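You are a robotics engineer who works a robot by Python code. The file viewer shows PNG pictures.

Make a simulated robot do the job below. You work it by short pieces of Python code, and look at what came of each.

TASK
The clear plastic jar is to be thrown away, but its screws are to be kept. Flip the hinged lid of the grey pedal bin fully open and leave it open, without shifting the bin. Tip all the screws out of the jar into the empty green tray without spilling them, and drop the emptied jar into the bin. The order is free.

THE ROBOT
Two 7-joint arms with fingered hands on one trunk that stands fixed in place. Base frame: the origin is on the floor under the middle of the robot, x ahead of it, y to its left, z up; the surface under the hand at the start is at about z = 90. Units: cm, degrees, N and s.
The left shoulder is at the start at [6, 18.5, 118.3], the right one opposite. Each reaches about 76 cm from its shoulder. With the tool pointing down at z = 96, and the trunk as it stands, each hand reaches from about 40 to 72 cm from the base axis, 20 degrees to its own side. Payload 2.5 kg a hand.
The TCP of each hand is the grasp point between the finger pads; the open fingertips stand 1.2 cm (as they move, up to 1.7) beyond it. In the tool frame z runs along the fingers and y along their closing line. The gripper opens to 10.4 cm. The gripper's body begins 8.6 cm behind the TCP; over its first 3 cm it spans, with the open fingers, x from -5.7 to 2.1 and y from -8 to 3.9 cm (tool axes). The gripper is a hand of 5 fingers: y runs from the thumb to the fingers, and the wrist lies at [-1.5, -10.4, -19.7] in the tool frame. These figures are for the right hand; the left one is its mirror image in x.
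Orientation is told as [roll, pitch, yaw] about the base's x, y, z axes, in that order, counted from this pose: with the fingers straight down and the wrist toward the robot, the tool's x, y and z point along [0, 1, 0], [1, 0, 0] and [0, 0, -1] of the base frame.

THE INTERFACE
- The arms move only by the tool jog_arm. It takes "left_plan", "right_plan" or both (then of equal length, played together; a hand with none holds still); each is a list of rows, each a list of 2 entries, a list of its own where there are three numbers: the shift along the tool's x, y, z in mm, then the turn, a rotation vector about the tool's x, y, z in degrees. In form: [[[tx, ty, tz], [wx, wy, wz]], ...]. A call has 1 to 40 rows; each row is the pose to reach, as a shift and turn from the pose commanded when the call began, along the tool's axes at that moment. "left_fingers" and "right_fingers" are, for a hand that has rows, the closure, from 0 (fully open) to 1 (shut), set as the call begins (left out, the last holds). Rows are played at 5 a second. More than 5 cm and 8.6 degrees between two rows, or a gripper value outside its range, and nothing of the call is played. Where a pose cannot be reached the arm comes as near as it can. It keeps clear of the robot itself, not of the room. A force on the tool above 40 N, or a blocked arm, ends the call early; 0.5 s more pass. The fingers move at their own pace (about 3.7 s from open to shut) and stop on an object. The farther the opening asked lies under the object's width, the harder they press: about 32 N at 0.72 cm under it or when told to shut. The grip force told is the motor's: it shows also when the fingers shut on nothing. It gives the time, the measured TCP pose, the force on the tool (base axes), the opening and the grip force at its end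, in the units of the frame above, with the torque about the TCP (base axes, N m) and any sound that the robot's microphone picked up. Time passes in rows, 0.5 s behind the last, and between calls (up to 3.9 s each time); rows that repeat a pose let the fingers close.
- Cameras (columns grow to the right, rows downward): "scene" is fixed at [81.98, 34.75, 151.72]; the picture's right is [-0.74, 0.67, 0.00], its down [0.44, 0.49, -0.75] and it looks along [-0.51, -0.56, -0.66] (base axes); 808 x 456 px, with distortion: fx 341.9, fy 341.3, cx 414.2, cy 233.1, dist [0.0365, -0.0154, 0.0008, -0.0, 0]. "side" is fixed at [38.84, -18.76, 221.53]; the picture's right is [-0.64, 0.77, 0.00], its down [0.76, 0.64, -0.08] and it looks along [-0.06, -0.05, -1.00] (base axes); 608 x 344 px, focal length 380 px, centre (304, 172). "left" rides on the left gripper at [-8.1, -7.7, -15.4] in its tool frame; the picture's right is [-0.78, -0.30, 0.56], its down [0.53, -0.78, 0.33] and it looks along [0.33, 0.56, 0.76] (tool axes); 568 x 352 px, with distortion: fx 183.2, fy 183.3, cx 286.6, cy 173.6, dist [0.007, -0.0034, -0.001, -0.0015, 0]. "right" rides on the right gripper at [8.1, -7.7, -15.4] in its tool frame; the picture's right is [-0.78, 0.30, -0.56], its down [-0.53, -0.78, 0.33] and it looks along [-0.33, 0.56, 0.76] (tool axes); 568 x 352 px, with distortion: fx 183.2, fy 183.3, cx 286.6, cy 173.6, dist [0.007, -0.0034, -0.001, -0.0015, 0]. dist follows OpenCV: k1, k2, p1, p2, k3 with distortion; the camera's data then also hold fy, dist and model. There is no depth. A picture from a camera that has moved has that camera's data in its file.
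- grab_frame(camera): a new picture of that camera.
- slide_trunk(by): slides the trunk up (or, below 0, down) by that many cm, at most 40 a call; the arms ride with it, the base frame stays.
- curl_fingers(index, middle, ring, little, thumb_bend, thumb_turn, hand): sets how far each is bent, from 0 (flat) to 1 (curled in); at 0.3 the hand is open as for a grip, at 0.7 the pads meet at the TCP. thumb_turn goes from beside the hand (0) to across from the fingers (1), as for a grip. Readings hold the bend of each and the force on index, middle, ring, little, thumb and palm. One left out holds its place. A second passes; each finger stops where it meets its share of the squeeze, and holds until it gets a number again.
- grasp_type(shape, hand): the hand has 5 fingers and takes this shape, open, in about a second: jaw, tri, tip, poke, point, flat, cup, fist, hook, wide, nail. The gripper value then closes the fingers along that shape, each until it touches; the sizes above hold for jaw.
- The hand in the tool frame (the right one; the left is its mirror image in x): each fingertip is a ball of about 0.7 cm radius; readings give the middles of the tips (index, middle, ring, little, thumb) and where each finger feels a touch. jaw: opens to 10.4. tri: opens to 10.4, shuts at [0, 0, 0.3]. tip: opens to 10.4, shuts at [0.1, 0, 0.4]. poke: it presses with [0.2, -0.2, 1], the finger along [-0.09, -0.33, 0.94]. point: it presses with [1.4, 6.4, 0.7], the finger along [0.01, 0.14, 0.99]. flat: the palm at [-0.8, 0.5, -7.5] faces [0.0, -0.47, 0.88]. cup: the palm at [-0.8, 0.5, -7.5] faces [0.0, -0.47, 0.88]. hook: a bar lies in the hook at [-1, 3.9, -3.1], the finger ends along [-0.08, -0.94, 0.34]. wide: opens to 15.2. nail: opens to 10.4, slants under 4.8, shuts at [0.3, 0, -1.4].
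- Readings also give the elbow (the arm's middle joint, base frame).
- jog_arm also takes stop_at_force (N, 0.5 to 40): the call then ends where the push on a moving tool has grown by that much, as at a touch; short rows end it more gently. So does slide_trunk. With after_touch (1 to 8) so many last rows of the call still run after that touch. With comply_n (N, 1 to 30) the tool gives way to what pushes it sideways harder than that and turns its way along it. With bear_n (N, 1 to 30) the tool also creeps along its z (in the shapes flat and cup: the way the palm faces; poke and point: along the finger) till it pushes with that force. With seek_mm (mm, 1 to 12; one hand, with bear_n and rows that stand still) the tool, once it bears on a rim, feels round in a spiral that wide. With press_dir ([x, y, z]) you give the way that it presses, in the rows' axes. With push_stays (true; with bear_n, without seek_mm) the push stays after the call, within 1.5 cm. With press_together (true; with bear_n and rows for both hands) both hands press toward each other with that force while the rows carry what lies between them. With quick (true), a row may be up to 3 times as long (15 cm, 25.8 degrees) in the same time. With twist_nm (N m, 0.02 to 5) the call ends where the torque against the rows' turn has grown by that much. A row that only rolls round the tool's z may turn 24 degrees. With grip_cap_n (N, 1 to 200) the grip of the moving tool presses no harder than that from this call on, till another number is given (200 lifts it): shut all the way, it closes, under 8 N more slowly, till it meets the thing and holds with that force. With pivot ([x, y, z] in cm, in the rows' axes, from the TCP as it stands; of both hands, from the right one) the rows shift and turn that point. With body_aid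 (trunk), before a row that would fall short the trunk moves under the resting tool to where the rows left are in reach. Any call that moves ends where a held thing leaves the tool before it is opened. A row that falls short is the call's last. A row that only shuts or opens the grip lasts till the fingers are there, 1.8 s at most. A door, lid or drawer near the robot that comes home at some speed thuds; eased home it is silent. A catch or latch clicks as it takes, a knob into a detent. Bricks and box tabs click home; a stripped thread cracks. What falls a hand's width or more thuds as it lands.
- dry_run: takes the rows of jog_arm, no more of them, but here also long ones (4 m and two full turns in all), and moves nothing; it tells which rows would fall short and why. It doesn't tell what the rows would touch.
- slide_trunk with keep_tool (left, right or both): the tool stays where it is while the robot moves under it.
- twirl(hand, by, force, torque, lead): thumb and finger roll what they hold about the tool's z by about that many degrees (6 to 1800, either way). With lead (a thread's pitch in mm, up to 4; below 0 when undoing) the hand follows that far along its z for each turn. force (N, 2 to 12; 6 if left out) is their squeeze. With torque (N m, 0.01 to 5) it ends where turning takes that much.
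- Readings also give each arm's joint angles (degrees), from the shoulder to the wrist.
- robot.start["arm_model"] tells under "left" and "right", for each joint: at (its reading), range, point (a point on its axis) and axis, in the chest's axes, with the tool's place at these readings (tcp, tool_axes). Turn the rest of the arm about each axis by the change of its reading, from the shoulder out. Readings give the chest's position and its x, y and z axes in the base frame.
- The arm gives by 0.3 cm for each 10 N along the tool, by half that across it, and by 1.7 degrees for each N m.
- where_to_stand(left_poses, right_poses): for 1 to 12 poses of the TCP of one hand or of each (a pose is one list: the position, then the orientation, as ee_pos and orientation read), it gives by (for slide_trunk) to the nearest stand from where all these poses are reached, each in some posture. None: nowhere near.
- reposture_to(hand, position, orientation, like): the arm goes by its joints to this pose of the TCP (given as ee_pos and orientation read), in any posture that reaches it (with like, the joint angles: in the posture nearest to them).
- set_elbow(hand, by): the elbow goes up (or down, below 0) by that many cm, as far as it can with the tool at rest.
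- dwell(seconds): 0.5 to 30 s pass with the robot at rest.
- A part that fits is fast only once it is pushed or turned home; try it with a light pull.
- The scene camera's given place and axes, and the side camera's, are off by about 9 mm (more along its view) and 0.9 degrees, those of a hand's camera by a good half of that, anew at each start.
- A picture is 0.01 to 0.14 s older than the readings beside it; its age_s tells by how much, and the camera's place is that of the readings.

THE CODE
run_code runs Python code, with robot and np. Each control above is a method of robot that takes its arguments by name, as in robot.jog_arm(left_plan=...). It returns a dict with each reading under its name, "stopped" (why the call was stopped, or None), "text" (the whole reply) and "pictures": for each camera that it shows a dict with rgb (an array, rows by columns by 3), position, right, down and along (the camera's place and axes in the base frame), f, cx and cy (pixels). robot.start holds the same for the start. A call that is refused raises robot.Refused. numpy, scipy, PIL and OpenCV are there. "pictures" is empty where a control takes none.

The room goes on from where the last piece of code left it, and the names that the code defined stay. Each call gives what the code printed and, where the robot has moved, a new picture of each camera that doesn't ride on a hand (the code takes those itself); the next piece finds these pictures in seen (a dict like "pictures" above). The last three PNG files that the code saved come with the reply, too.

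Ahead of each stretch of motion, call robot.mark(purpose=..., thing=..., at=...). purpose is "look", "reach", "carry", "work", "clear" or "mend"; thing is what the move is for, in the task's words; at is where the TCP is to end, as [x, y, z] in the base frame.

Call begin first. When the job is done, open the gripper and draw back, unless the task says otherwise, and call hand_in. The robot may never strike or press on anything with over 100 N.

Request:
begin()

```text
The code runs in /workdir/runs/start0.
time: 0.0
left_ee_pos: [47.42, 6.18, 130.28]
left_orientation: [0.1, 0.1, 0.1]
left_ft_force: [-0.6, -0.2, -0.2]
left_wrist_torque: [-0.01, 0.02, 0.01]
left_grip_width: 10.39
left_grip_force: 0.0
left_shape: jaw
left_bend: [0.3, 0.3, 0.3, 0.3, 0.3, 0.97]
left_finger forces: [0.0, 0.1, 0.0, 0.0, 0.0, 0.0]
left_fingertips: [[-0.61, 5.76, 0.36], [1.1, 5.97, 0.35], [2.82, 6.04, 0.0], [4.3, 5.77, -1.88], [-0.04, -5.93, 0.21]]
left_joint angles: [126.7, 19.2, -74.3, 69.9, -95.7, 104.6, -130.0]
left_elbow: [26.77, 25.41, 133.96]
right_ee_pos: [38.66, -36.42, 130.82]
right_orientation: [0.0, 0.0, 0.1]
right_ft_force: [-0.7, -0.5, -0.2]
right_wrist_torque: [0.04, 0.01, 0.03]
right_grip_width: 10.36
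right_grip_force: 0.0
right_shape: jaw
right_bend: [0.3, 0.3, 0.3, 0.3, 0.3, 0.97]
right_finger forces: [0.1, 0.0, 0.0, 0.1, 0.1, 0.0]
right_fingertips: [[0.62, 5.84, 0.35], [-1.07, 5.94, 0.39], [-2.76, 5.94, 0.03], [-4.38, 5.71, -1.9], [0.01, -5.89, 0.21]]
right_joint angles: [130.4, 63.0, -67.6, 77.6, -94.2, 115.2, -166.1]
right_elbow: [16.3, -41.58, 127.79]
trunk travel left (down, up): [-57.8, 36.2]
chest position: [-0.01, 0.1, 118.19]
chest axes: [[1.0, 0.0004, 0.0], [-0.0004, 1.0, 0.0], [0.0, 0.0, 1.0]]
at 0 s; pictures: scene, side
```

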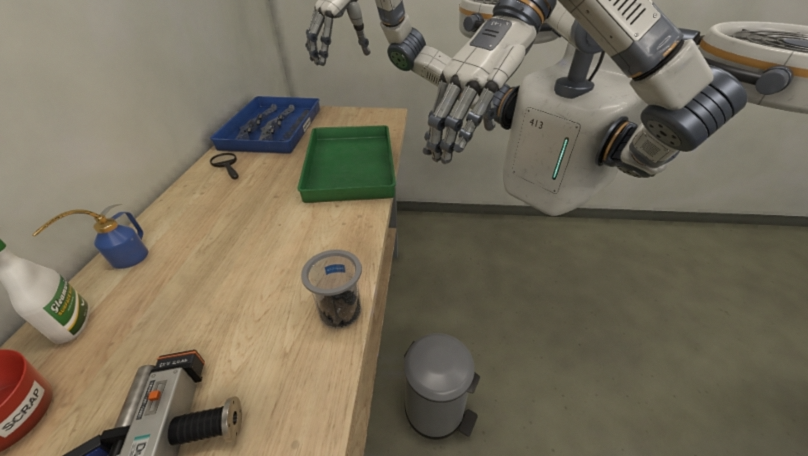

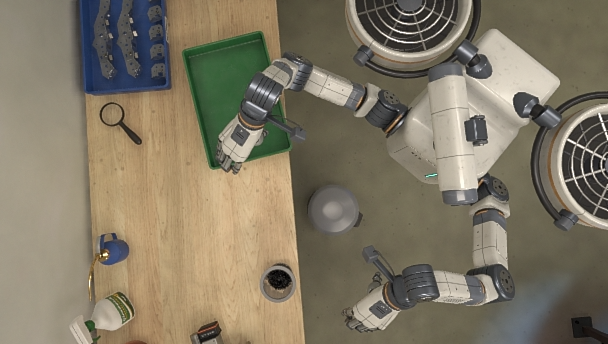

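```python
import numpy as np, cv2, json
from PIL import Image
s=robot.start
print({k:v for k,v in s.items() if k not in('pictures','text')})
P={}
for c in ['scene','side','left','right']:
    r=robot.grab_frame(camera=c)
    p=r['pictures'][c]; P[c]=p
    print(c,{k:v for k,v in p.items() if k!='rgb'})
def up(img,box,s,name):
    x0,y0,x1,y1=box
    im=Image.fromarray(img[y0:y1,x0:x1]).resize(((x1-x0)*s,(y1-y0)*s),Image.BICUBIC); im.save(name)
up(P['side']['rgb'],(0,0,608,344),3,'side.png')
up(P['left']['rgb'],(0,0,568,352),3,'left.png')
up(P['right']['rgb'],(0,0,568,352),3,'right.png')
```

```text
{'stopped': None, 'time': 0.0, 'left_ee_pos': [47.42, 6.18, 130.28], 'left_orientation': [0.1, 0.1, 0.1], 'left_ft_force': [-0.6, -0.2, -0.2], 'left_wrist_torque': [-0.01, 0.02, 0.01], 'left_grip_width': 10.39, 'left_grip_force': 0.0, 'left_shape': 'jaw', 'left_bend': [0.3, 0.3, 0.3, 0.3, 0.3, 0.97], 'left_finger forces': [0.0, 0.1, 0.0, 0.0, 0.0, 0.0], 'left_fingertips': [[-0.61, 5.76, 0.36], [1.1, 5.97, 0.35], [2.82, 6.04, 0.0], [4.3, 5.77, -1.88], [-0.04, -5.93, 0.21]], 'left_joint angles': [126.7, 19.2, -74.3, 69.9, -95.7, 104.6, -130.0], 'left_elbow': [26.77, 25.41, 133.96], 'right_ee_pos': [38.66, -36.42, 130.82], 'right_orientation': [0.0, 0.0, 0.1], 'right_ft_force': [-0.7, -0.5, -0.2], 'right_wrist_torque': [0.04, 0.01, 0.03], 'right_grip_width': 10.36, 'right_grip_force': 0.0, 'right_shape': 'jaw', 'right_bend': [0.3, 0.3, 0.3, 0.3, 0.3, 0.97], 'right_finger forces': [0.1, 0.0, 0.0, 0.1, 0.1, 0.0], 'right_fingertips': [[0.62, 5.84, 0.35], [-1.07, 5.94, 0.39], [-2.76, 5.94, 0.03], [-4.38, 5.71, -1.9], [0.01, -5.89, 0.21]], 'right_joint angles': [130.4, 63.0, -67.6, 77.6, -94.2, 115.2, -166.1], 'right_elbow': [16.3, -41.58, 127.79], 'trunk travel left (down, up)': [-57.8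, 36.2], 'chest position': [-0.01, 0.1, 118.19], 'chest axes': [[1.0, 0.0004, 0.0], [-0.0004, 1.0, 0.0], [0.0, 0.0, 1.0]], 'arm_model': {'left': {'at': [126.74, 19.22, -74.33, 69.91, -95.71, 104.56, -129.97], 'range': [[-66.0, 170.0], [-23.0, 147.0], [-147.0, 147.0], [2.0, 144.0], [-164.0, 164.0], [-115.0, 115.0], [-172.0, 172.0]], 'point': [[6.0, 12.62, 0.0], [6.0, 18.5, 0.0], [12.13, 21.17, 4.58], [26.61, 25.57, 16.06], [30.86, 20.65, 21.63], [36.98, 7.55, 31.81], [40.29, 7.56, 27.41]], 'axis': [[0.0, -1.0, 0.0], [-0.5983, 0.0, 0.8013], [-0.7566, -0.3293, -0.5649], [0.6473, -0.255, -0.7183], [-0.3467, 0.7408, -0.5754], [0.6111, 0.6438, 0.4606], [-0.6017, -0.0004, 0.7988]], 'slides': [False, False, False, False, False, False, False], 'tcp': [47.43, 6.06, 12.08], 'tool_axes': [[-0.0017, 1.0, -0.0008], [1.0, 0.0017, -0.0002], [-0.0002, -0.0008, -1.0]]}, 'right': {'at': [130.37, 63.04, -67.56, 77.6, -94.18, 115.16, -166.09], 'range': [[-66.0, 170.0], [-23.0, 147.0], [-147.0, 147.0], [2.0, 144.0], [-164.0, 164.0], [-115.0, 115.0], [-172.0, 172.0]], 'point': [[6.0, -12.62, 0.0], [6.0, -18.5, 0.0], [8.8, -25.72, 2.38], [16.09, -41.73, 9.58], [20.31, -41.84, 17.02], [28.18, -37.98, 32.37], [31.49, -37.98, 27.98]], 'axis': [[0.0, -1.0, 0.0], [0.6478, 0.0, -0.7618], [0.3454, -0.8913, 0.2937], [-0.8579, -0.1731, 0.4838], [0.4456, 0.218, 0.8683], [-0.1926, 0.9705, -0.1448], [0.6018, 0.0003, -0.7986]], 'slides': [False, False, False, False, False, False, False], 'tcp': [38.63, -36.48, 12.65], 'tool_axes': [[-0.0006, 1.0, -0.0001], [1.0, 0.0006, 0.0], [0.0, -0.0001, -1.0]]}}}
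scene {'position': array([ 81.98,  34.75, 151.72]), 'right': array([-0.7402,  0.6724,  0.    ]), 'down': array([ 0.441 ,  0.4855, -0.7549]), 'along': array([-0.5076, -0.5587, -0.6559]), 'f': 341.9, 'cx': 414.2, 'cy': 233.1, 'fy': 341.3, 'dist': array([ 0.0365, -0.0154,  0.0008, -0.    ,  0.    ]), 'model': 'radial', 'age_s': 0.09}
side {'position': array([ 38.84, -18.76, 221.53]), 'right': array([-0.6419,  0.7668,  0.    ]), 'down': array([ 0.7644,  0.6398, -0.0798]), 'along': array([-0.0612, -0.0512, -0.9968]), 'f': 379.8, 'cx': 304.0, 'cy': 172.0, 'age_s': 0.075}
left {'position': array([ 39.86,  -2.1 , 145.77]), 'right': array([-0.2932, -0.7784, -0.5551]), 'down': array([-0.7799,  0.5306, -0.332 ]), 'along': array([ 0.553 ,  0.3356, -0.7626]), 'f': 183.2, 'cx': 286.6, 'cy': 173.6, 'fy': 183.3, 'dist': array([ 0.007 , -0.0034, -0.001 , -0.0015,  0.    ]), 'model': 'radial', 'age_s': 0.029}
right {'position': array([ 31.05, -28.28, 146.24]), 'right': array([ 0.2972, -0.7762,  0.5561]), 'down': array([-0.7769, -0.5351, -0.3318]), 'along': array([ 0.5551, -0.3334, -0.7621]), 'f': 183.2, 'cx': 286.6, 'cy': 173.6, 'fy': 183.3, 'dist': array([ 0.007 , -0.0034, -0.001 , -0.0015,  0.    ]), 'model': 'radial', 'age_s': 0.025}
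at 0 s; pictures: side.png, left.png, right.png
```

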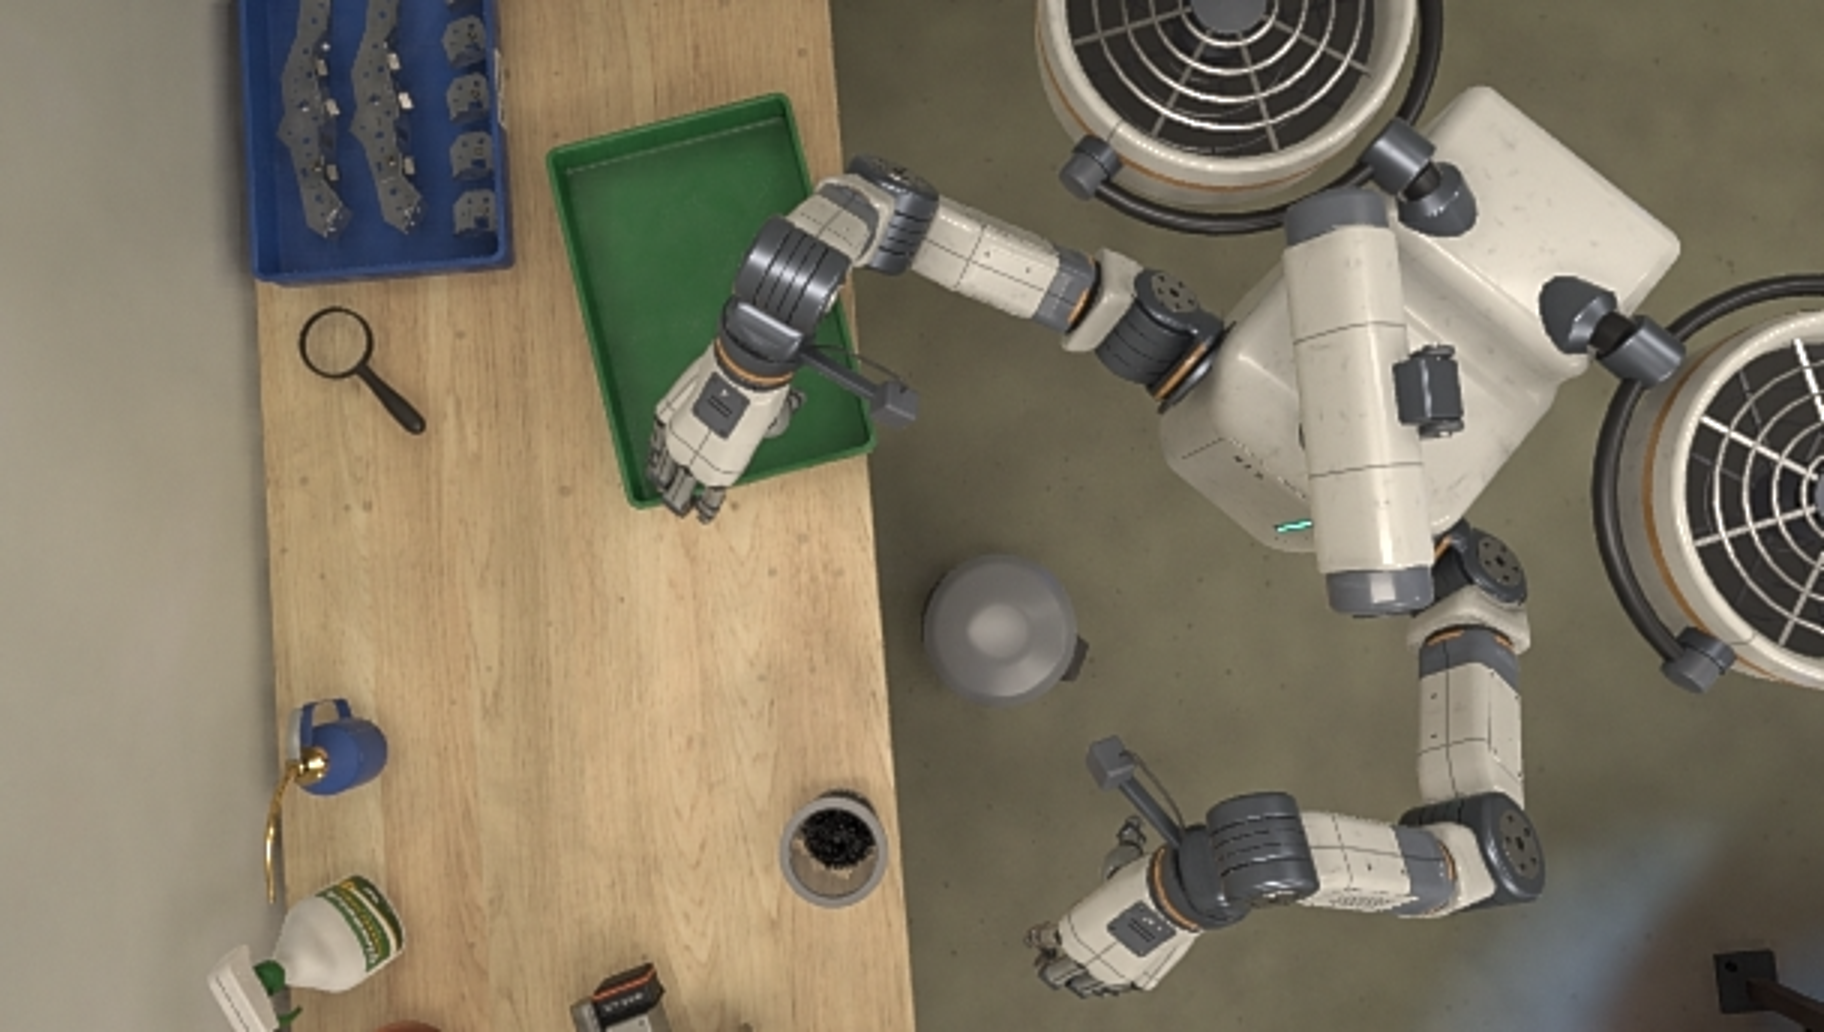

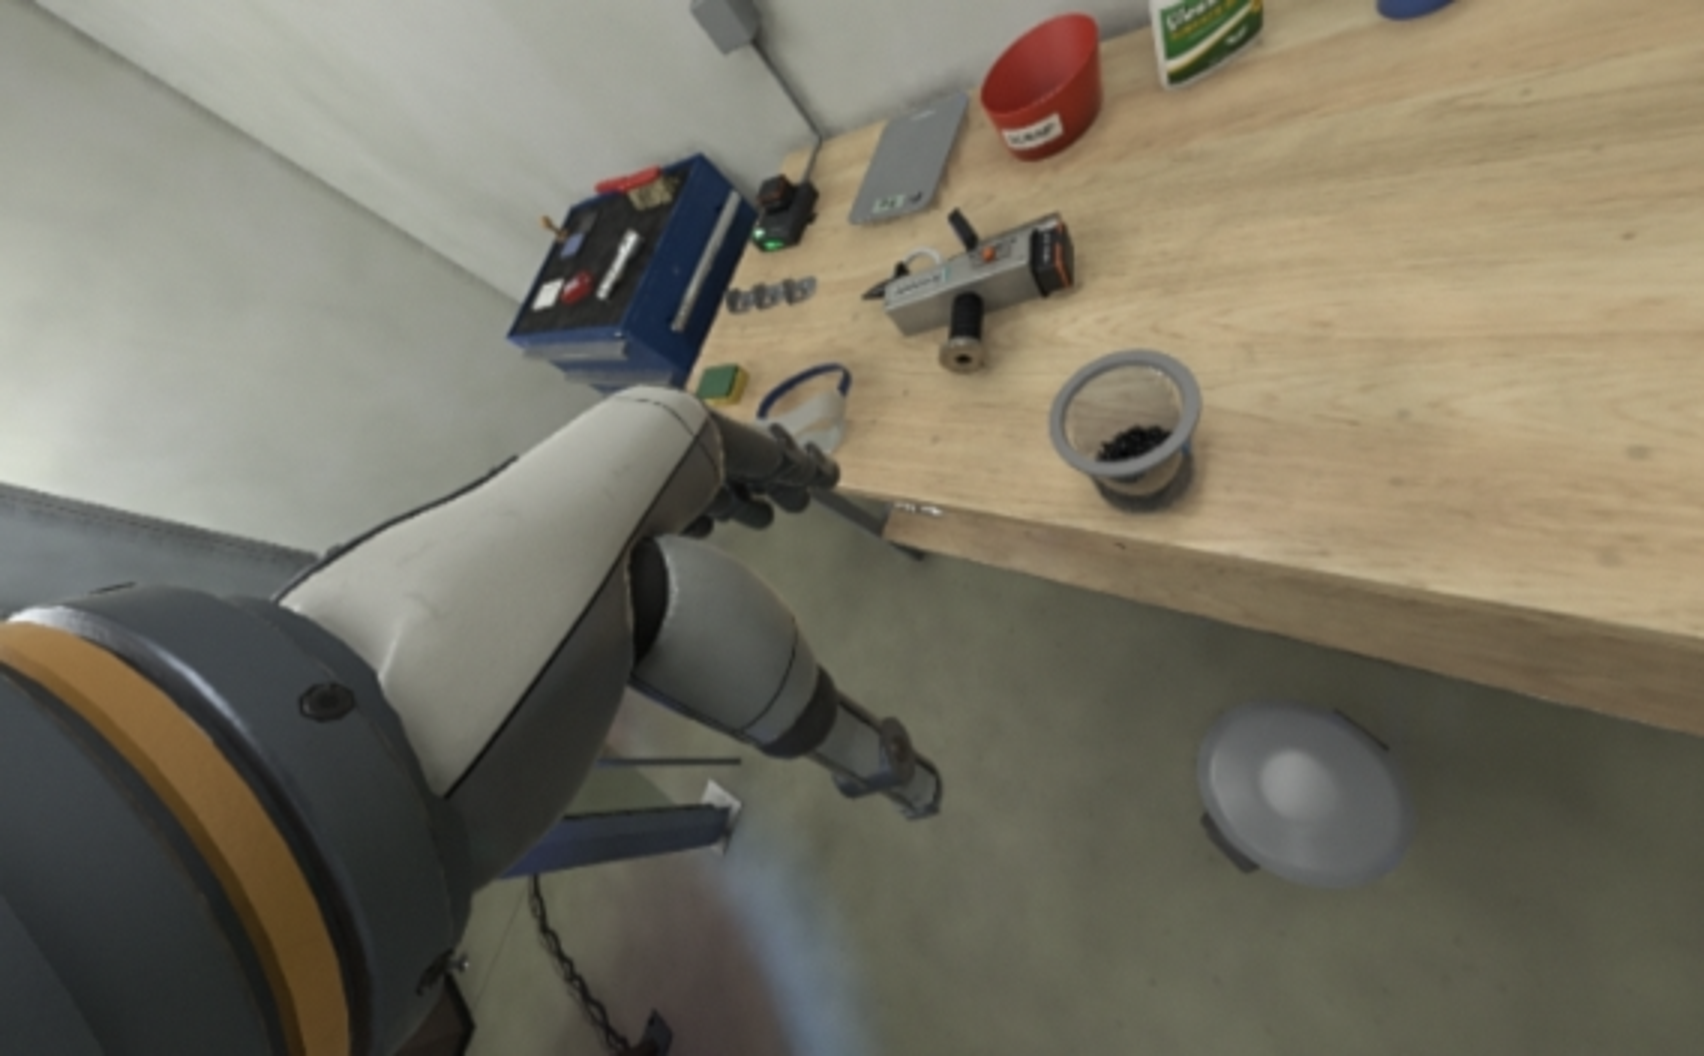

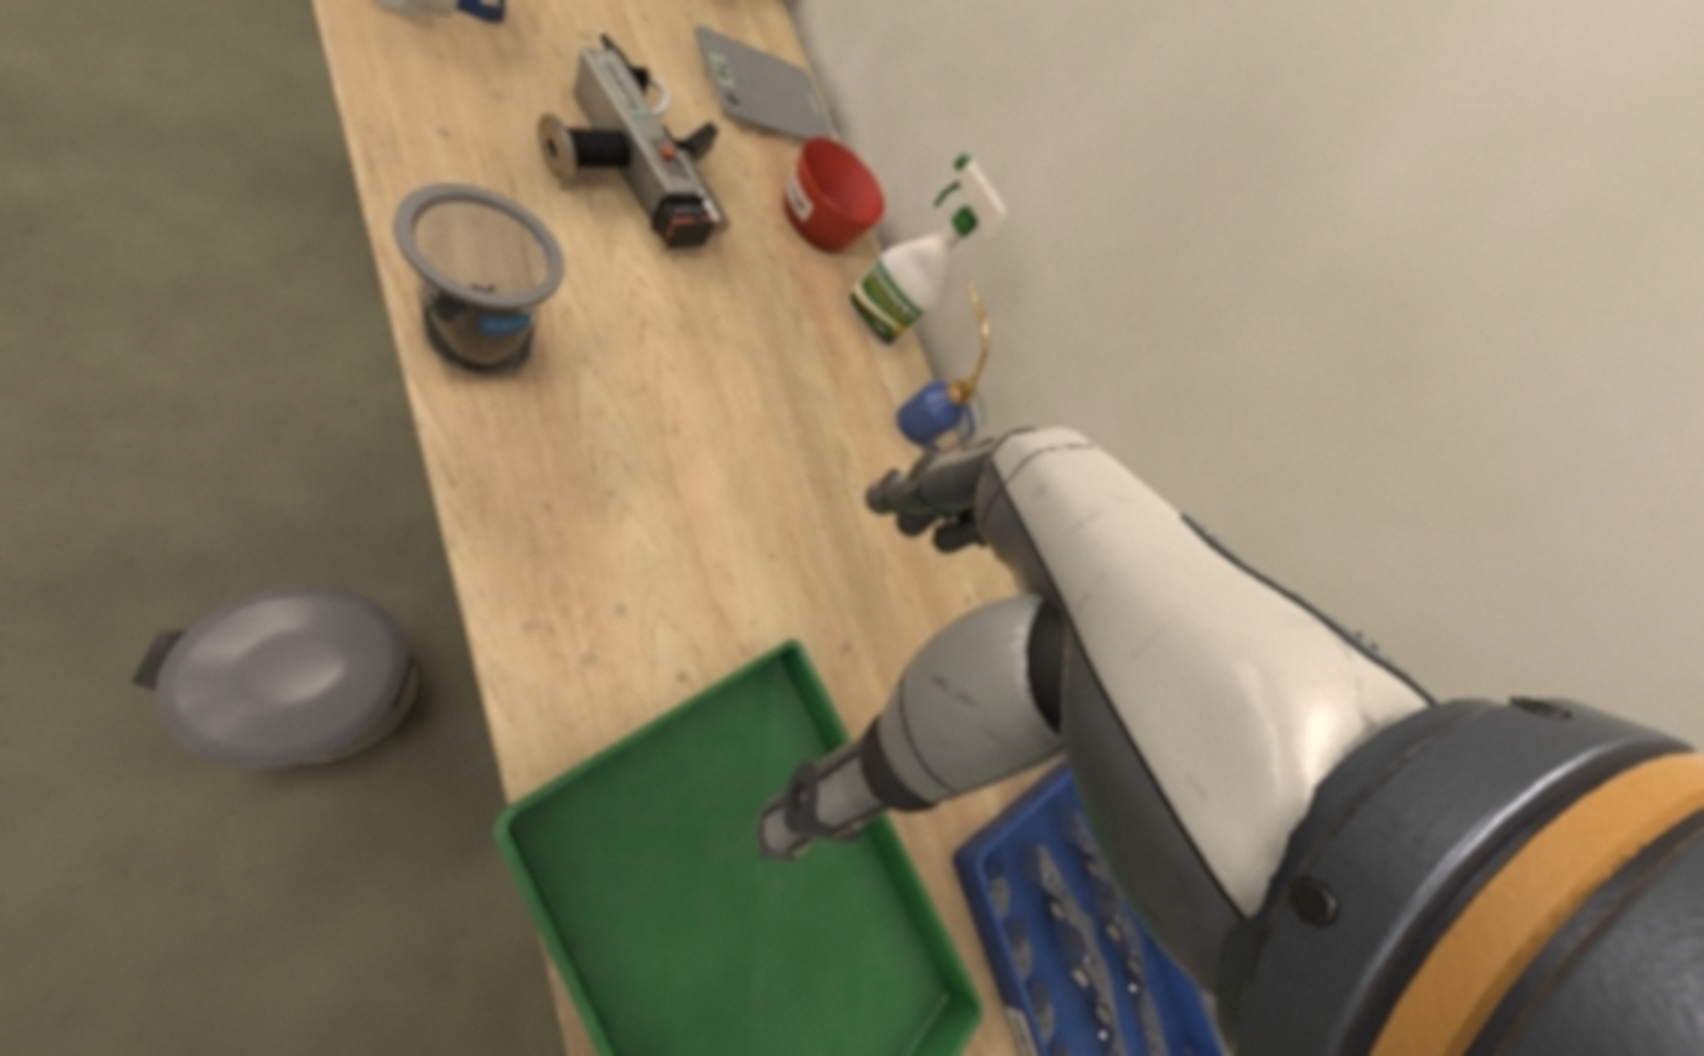

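```python
def crop(p,box,s,name,grid=10):
    img=p['rgb']; x0,y0,x1,y1=box
    im=np.array(Image.fromarray(img[y0:y1,x0:x1]).resize(((x1-x0)*s,(y1-y0)*s),Image.LANCZOS))
    im=im.copy()
    for x in range((x0//grid+1)*grid,x1,grid):
        X=int((x-x0+0.5)*s); cv2.line(im,(X,0),(X,8),(255,255,0),1); cv2.putText(im,str(x),(X-12,22),0,0.4,(255,255,0),1)
    for y in range((y0//grid+1)*grid,y1,grid):
        Y=int((y-y0+0.5)*s); cv2.line(im,(0,Y),(8,Y),(255,255,0),1); cv2.putText(im,str(y),(10,Y+4),0,0.4,(255,255,0),1)
    if name: Image.fromarray(im).save(name)
    return im
crop(P['scene'],(380,320,500,450),8,'a.png')
crop(P['scene'],(280,235,390,340),9,'b.png')
crop(P['side'],(250,170,380,310),8,'c.png')
```

```text
at 0 s; pictures: a.png, b.png, c.png
```

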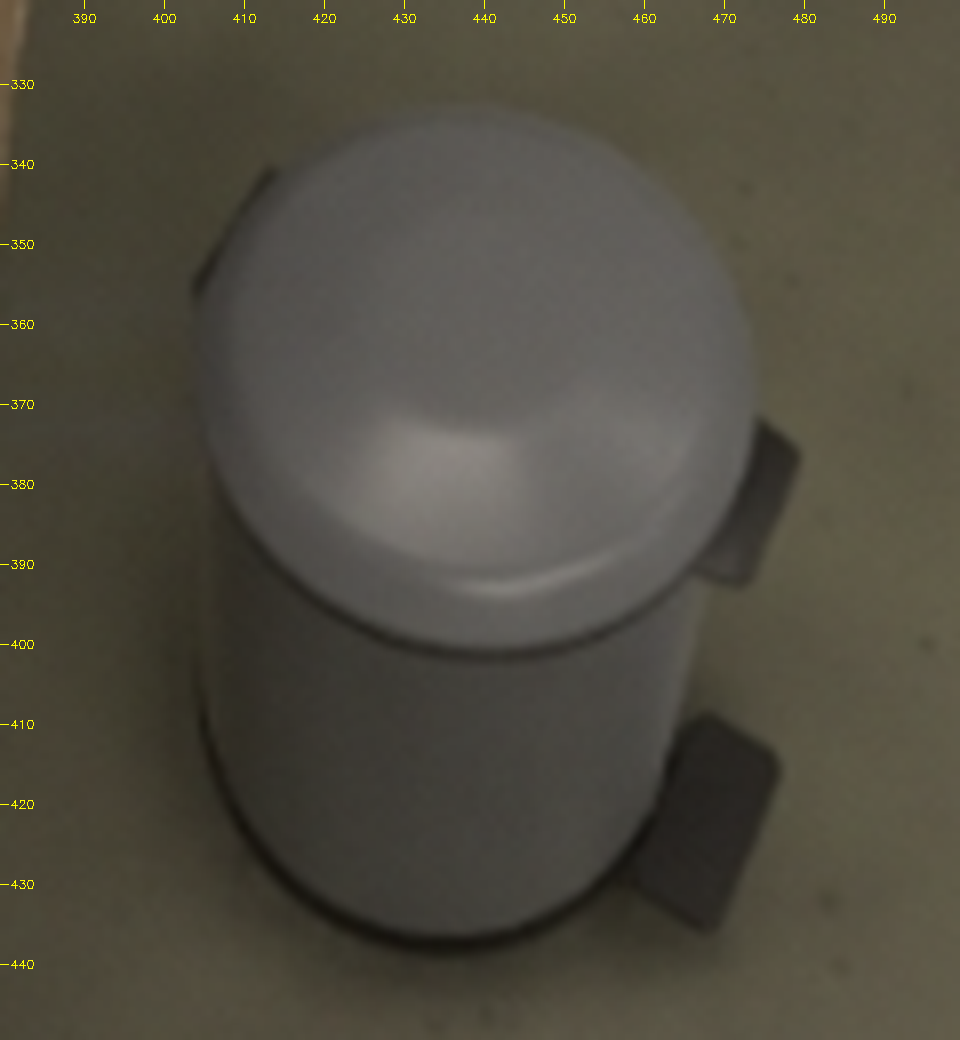

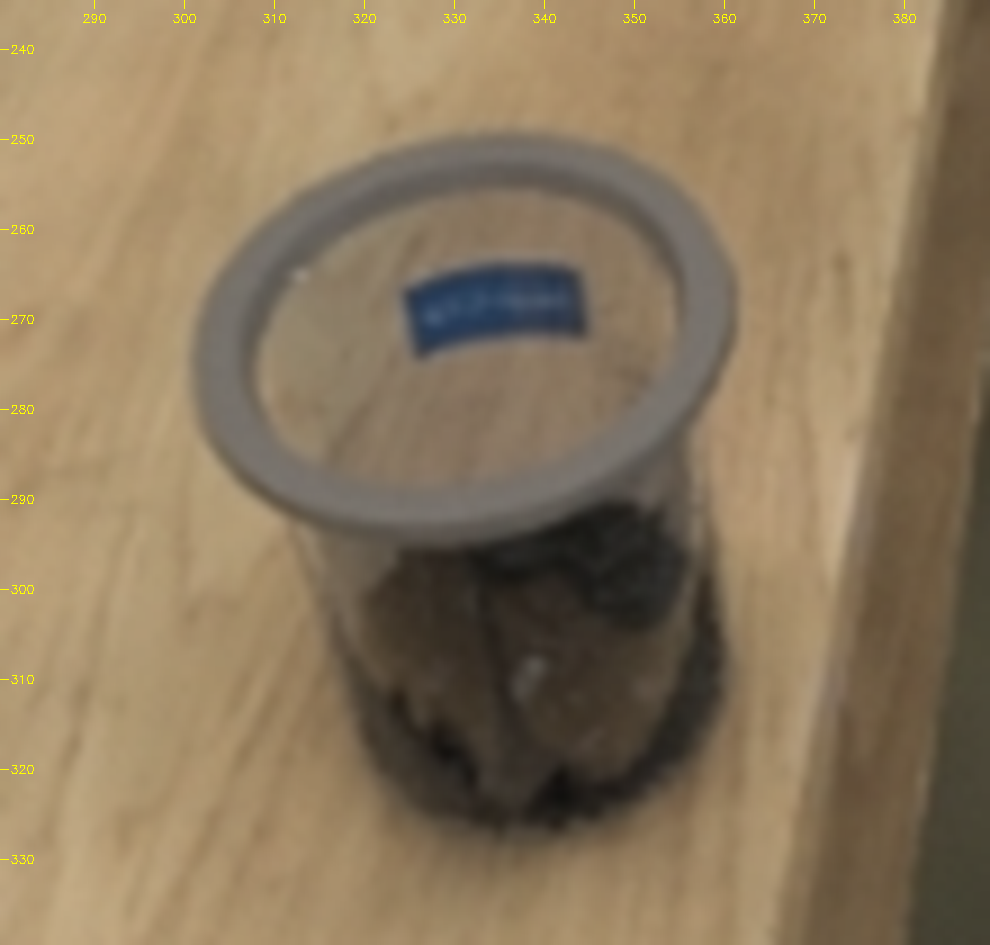

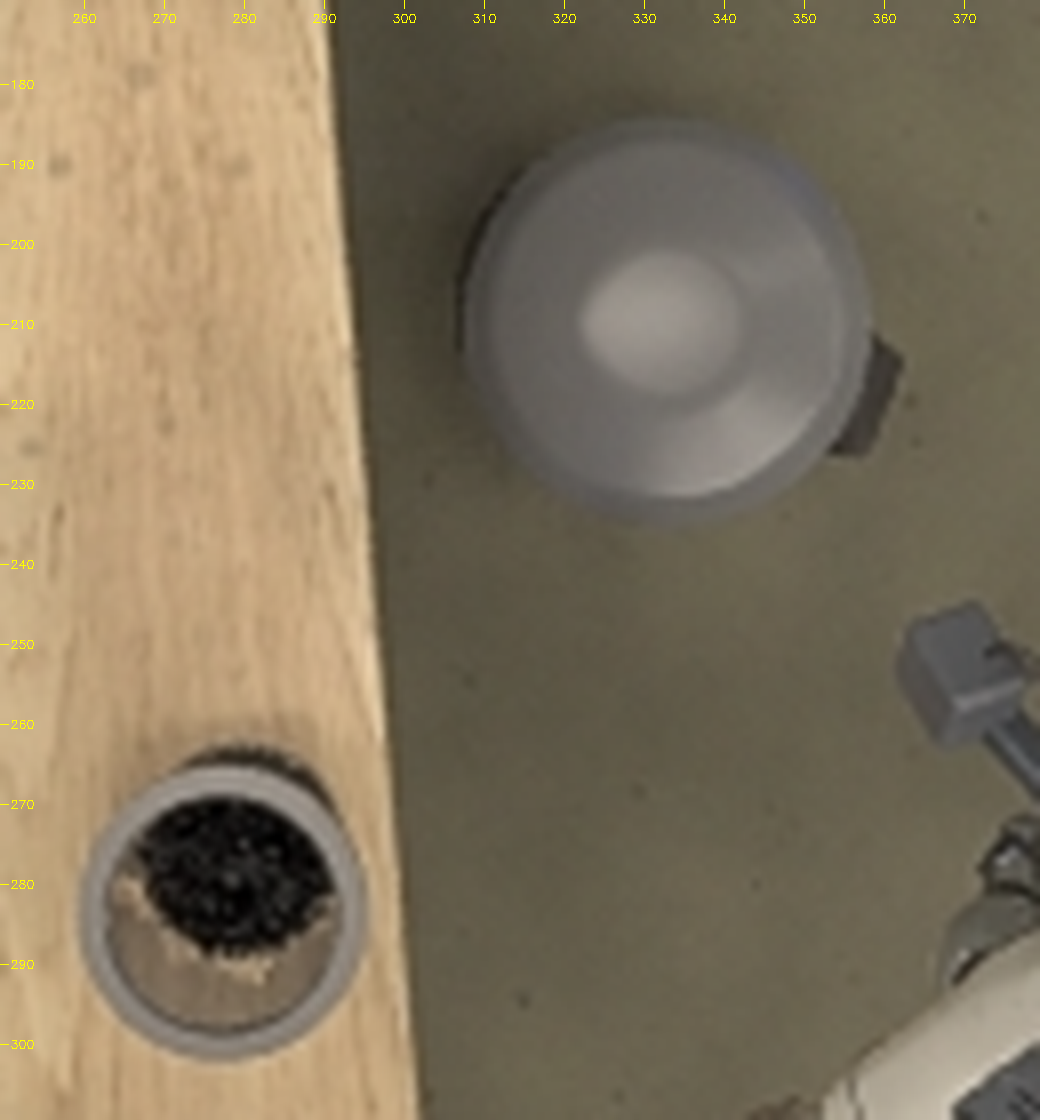

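```python
def ray(p,u,v):
    K=np.array([[p['f'],0,p['cx']],[0,p.get('fy',p['f']),p['cy']],[0,0,1]])
    d=p.get('dist',None)
    n=cv2.undistortPoints(np.array([[[u,v]]],float),K,np.array(d,float) if d is not None else None)[0,0]
    r=n[0]*p['right']+n[1]*p['down']+p['along']
    return np.array(p['position']),r/np.linalg.norm(r)
def atz(p,u,v,z):
    o,r=ray(p,u,v); return o+r*(z-o[2])/r[2]
def proj(p,X):
    X=np.atleast_2d(X)-p['position']
    c=np.stack([X@p['right'],X@p['down'],X@p['along']],1)
    K=np.array([[p['f'],0,p['cx']],[0,p.get('fy',p['f']),p['cy']],[0,0,1]])
    d=p.get('dist',None)
    return cv2.projectPoints(c,np.zeros(3),np.zeros(3),K,np.array(d,float) if d is not None else None)[0][:,0]
def tri(obs):
    A=np.zeros((3,3));b=np.zeros(3);R=[]
    for p,u,v in obs:
        o,r=ray(p,u,v);M=np.eye(3)-np.outer(r,r);A+=M;b+=M@o;R.append((o,M))
    X=np.linalg.solve(A,b)
    return X.round(2),[round(float(np.linalg.norm(M@(X-o))),2) for o,M in R]
np.set_printoptions(precision=2,suppress=True,linewidth=160)
sc,sd,L,Rr=P['scene'],P['side'],P['left'],P['right']
print('jar rim',tri([(sc,331.3,271),(sd,277.3,283.5),(L,1126/3,411/3),(Rr,479/3,246/3)]))
print('tab c1',tri([(sc,479.5,377),(sd,362.3,215),(L,1247/3,872/3),(Rr,135/3,682/3)]))
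print('tab c2',tri([(sc,473,392.5),(sd,357.5,226.5),(L,1202/3,826/3),(Rr,160/3,632/3)]))
print('tray c',tri([(sc,298.5,189),(sd,632/3,507/3),(Rr,795/3,640/3)]))
print('tray c',tri([(sc,395,185),(sd,877/3,450/3),(Rr,495/3,822/3)]))
print('tray c',tri([(sc,388,126),(sd,785/3,93/3)]))
print('tray c',tri([(sc,313,128),(sd,546/3,152/3),(Rr,983/3,1020/3)]))
crop(L,(335,100,420,185),12,'a.png')
crop(Rr,(115,45,205,135),11,'b.png')
im1=crop(L,(385,220,485,310),9,None); im2=crop(Rr,(35,180,150,270),9,None)
Image.fromarray(np.hstack([im1,im2])).save('c.png')
```

```text
jar rim (array([ 63.49,  -8.57, 103.83]), [0.35, 0.87, 0.85, 0.71])
tab c1 (array([26.62,  7.64, 36.11]), [0.2, 1.5, 1.04, 0.55])
tab c2 (array([32.8 ,  9.59, 36.92]), [0.13, 2.0, 1.82, 0.58])
tray c (array([ 50.56, -48.97,  96.28]), [0.34, 0.65, 0.76])
tray c (array([ 28.28, -32.79,  95.9 ]), [0.04, 0.32, 0.3])
tray c (array([  3.11, -67.46,  95.46]), [0.11, 0.11])
tray c (array([ 26.32, -83.28,  95.72]), [0.6, 0.54, 1.02])
at 0 s; pictures: a.png, b.png, c.png
```

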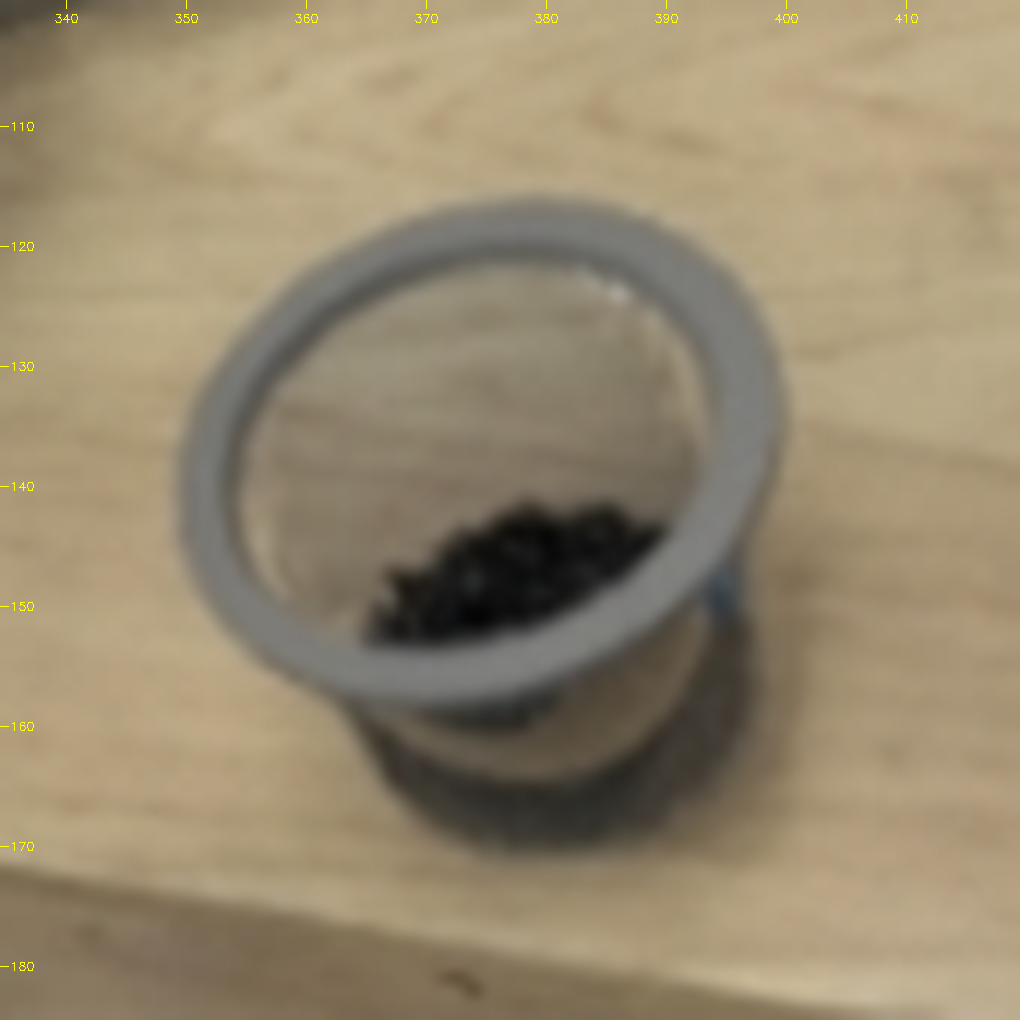

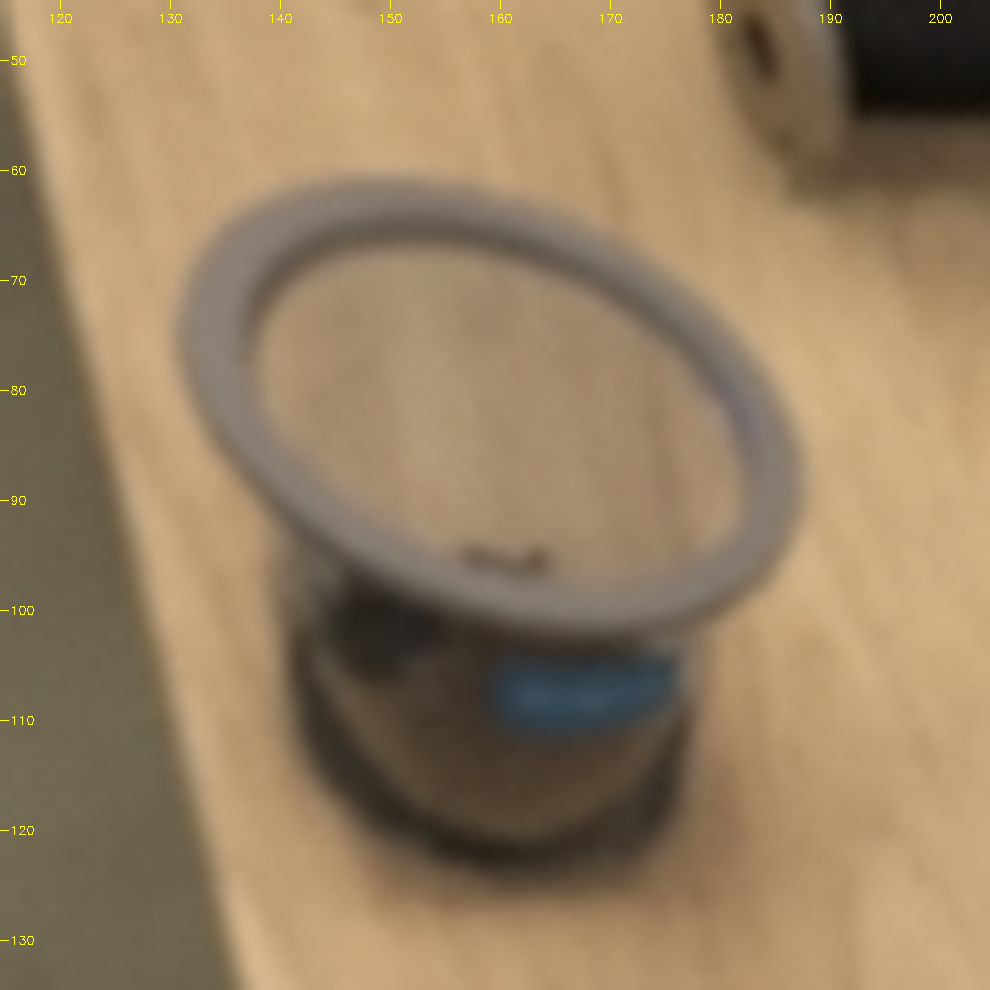

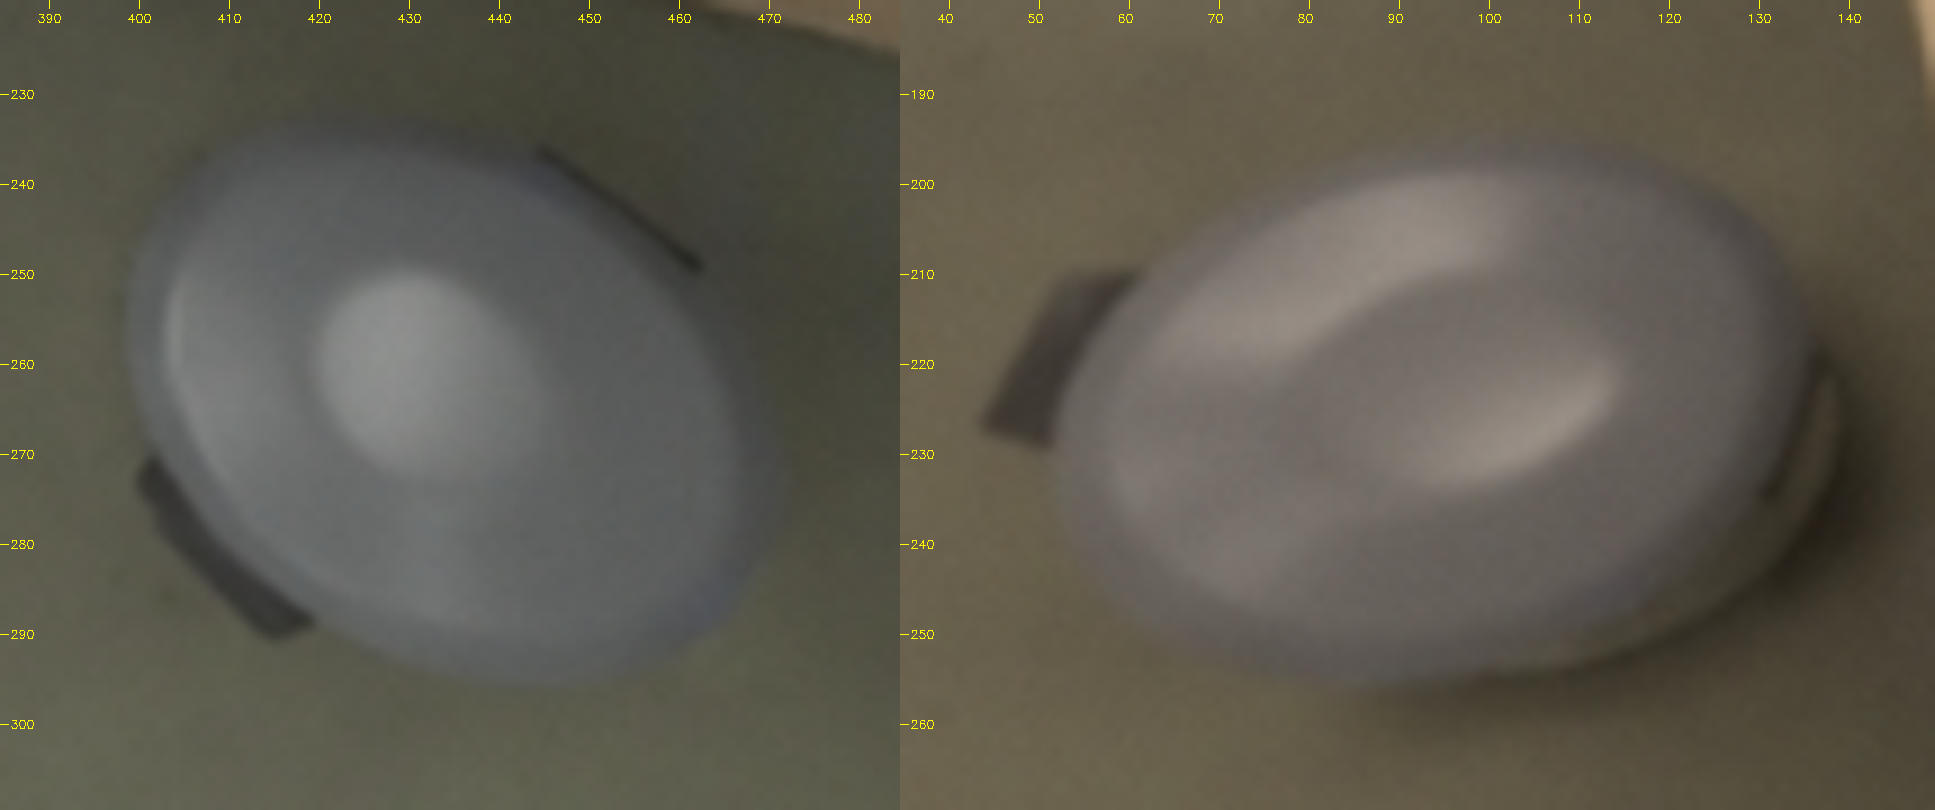

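```python
from scipy.spatial.transform import Rotation as Rot
R0=np.array([[0,1,0],[1,0,0],[0,0,-1.]]).T
def o2R(o): return Rot.from_euler('xyz',o,degrees=True).as_matrix()@R0
def R2o(R): return Rot.from_matrix(R@R0.T).as_euler('xyz',degrees=True)
def tips(st,h): return np.array(st[h+'_ee_pos'])+np.array(st[h+'_fingertips'])@o2R(st[h+'_orientation']).T
def cropm(p,box,s,pts,name=None,grid=10,lines=()):
    im=crop(p,box,s,None,grid)
    if len(pts):
      for q in proj(p,np.array(pts,float)):
        cv2.circle(im,(int((q[0]-box[0]+.5)*s),int((q[1]-box[1]+.5)*s)),3,(255,0,0),-1)
    for l in lines:
        q=proj(p,np.array(l,float)); q=((q-np.array(box[:2])+.5)*s).astype(np.int32)
        cv2.polylines(im,[q],False,(0,255,255),1)
    if name: Image.fromarray(im).save(name)
    return im
T=np.vstack([tips(s,'left'),tips(s,'right')])
print(T); print(proj(sc,T)); print(proj(sd,T)); print(proj(L,T[:5])); print(proj(Rr,T[5:]))
Image.fromarray(np.hstack([cropm(sc,(290,0,390,80),9,T),cropm(sc,(410,95,510,175),9,T)])).save('a.png')
Image.fromarray(np.hstack([cropm(sd,(200,110,290,190),10,T),cropm(sd,(325,260,415,340),10,T)])).save('b.png')
Image.fromarray(np.hstack([cropm(L,(210,120,340,290),6,T[:5]),cropm(Rr,(230,130,360,300),6,T[5:])])).save('c.png')
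```

```text
[[ 53.18   5.58 129.91]
 [ 53.39   7.29 129.92]
 [ 53.46   9.01 130.27]
 [ 53.19  10.49 132.16]
 [ 41.49   6.13 130.08]
 [ 44.5  -35.79 130.47]
 [ 44.6  -37.48 130.43]
 [ 44.6  -39.17 130.79]
 [ 44.38 -40.79 132.72]
 [ 32.77 -36.42 130.61]]
[[427.1  154.52]
 [435.14 159.69]
 [444.57 162.35]
 [455.97 152.12]
 [486.79 129.  ]
 [320.37  67.92]
 [315.81  66.45]
 [311.39  62.89]
 [306.63  51.2 ]
 [364.06  56.62]]
[[344.27 316.11]
 [349.35 321.62]
 [355.04 327.19]
 [361.9  333.23]
 [377.59 278.88]
 [234.56 174.9 ]
 [229.   170.74]
 [223.36 166.12]
 [217.05 160.2 ]
 [264.14 136.11]]
[[277.62 164.89]
 [266.6  171.13]
 [254.53 177.07]
 [235.25 180.31]
 [307.92 270.99]]
[[295.4  163.62]
 [305.82 170.68]
 [317.66 176.97]
 [338.09 180.5 ]
 [264.6  270.19]]
at 0 s; pictures: a.png, b.png, c.png
```

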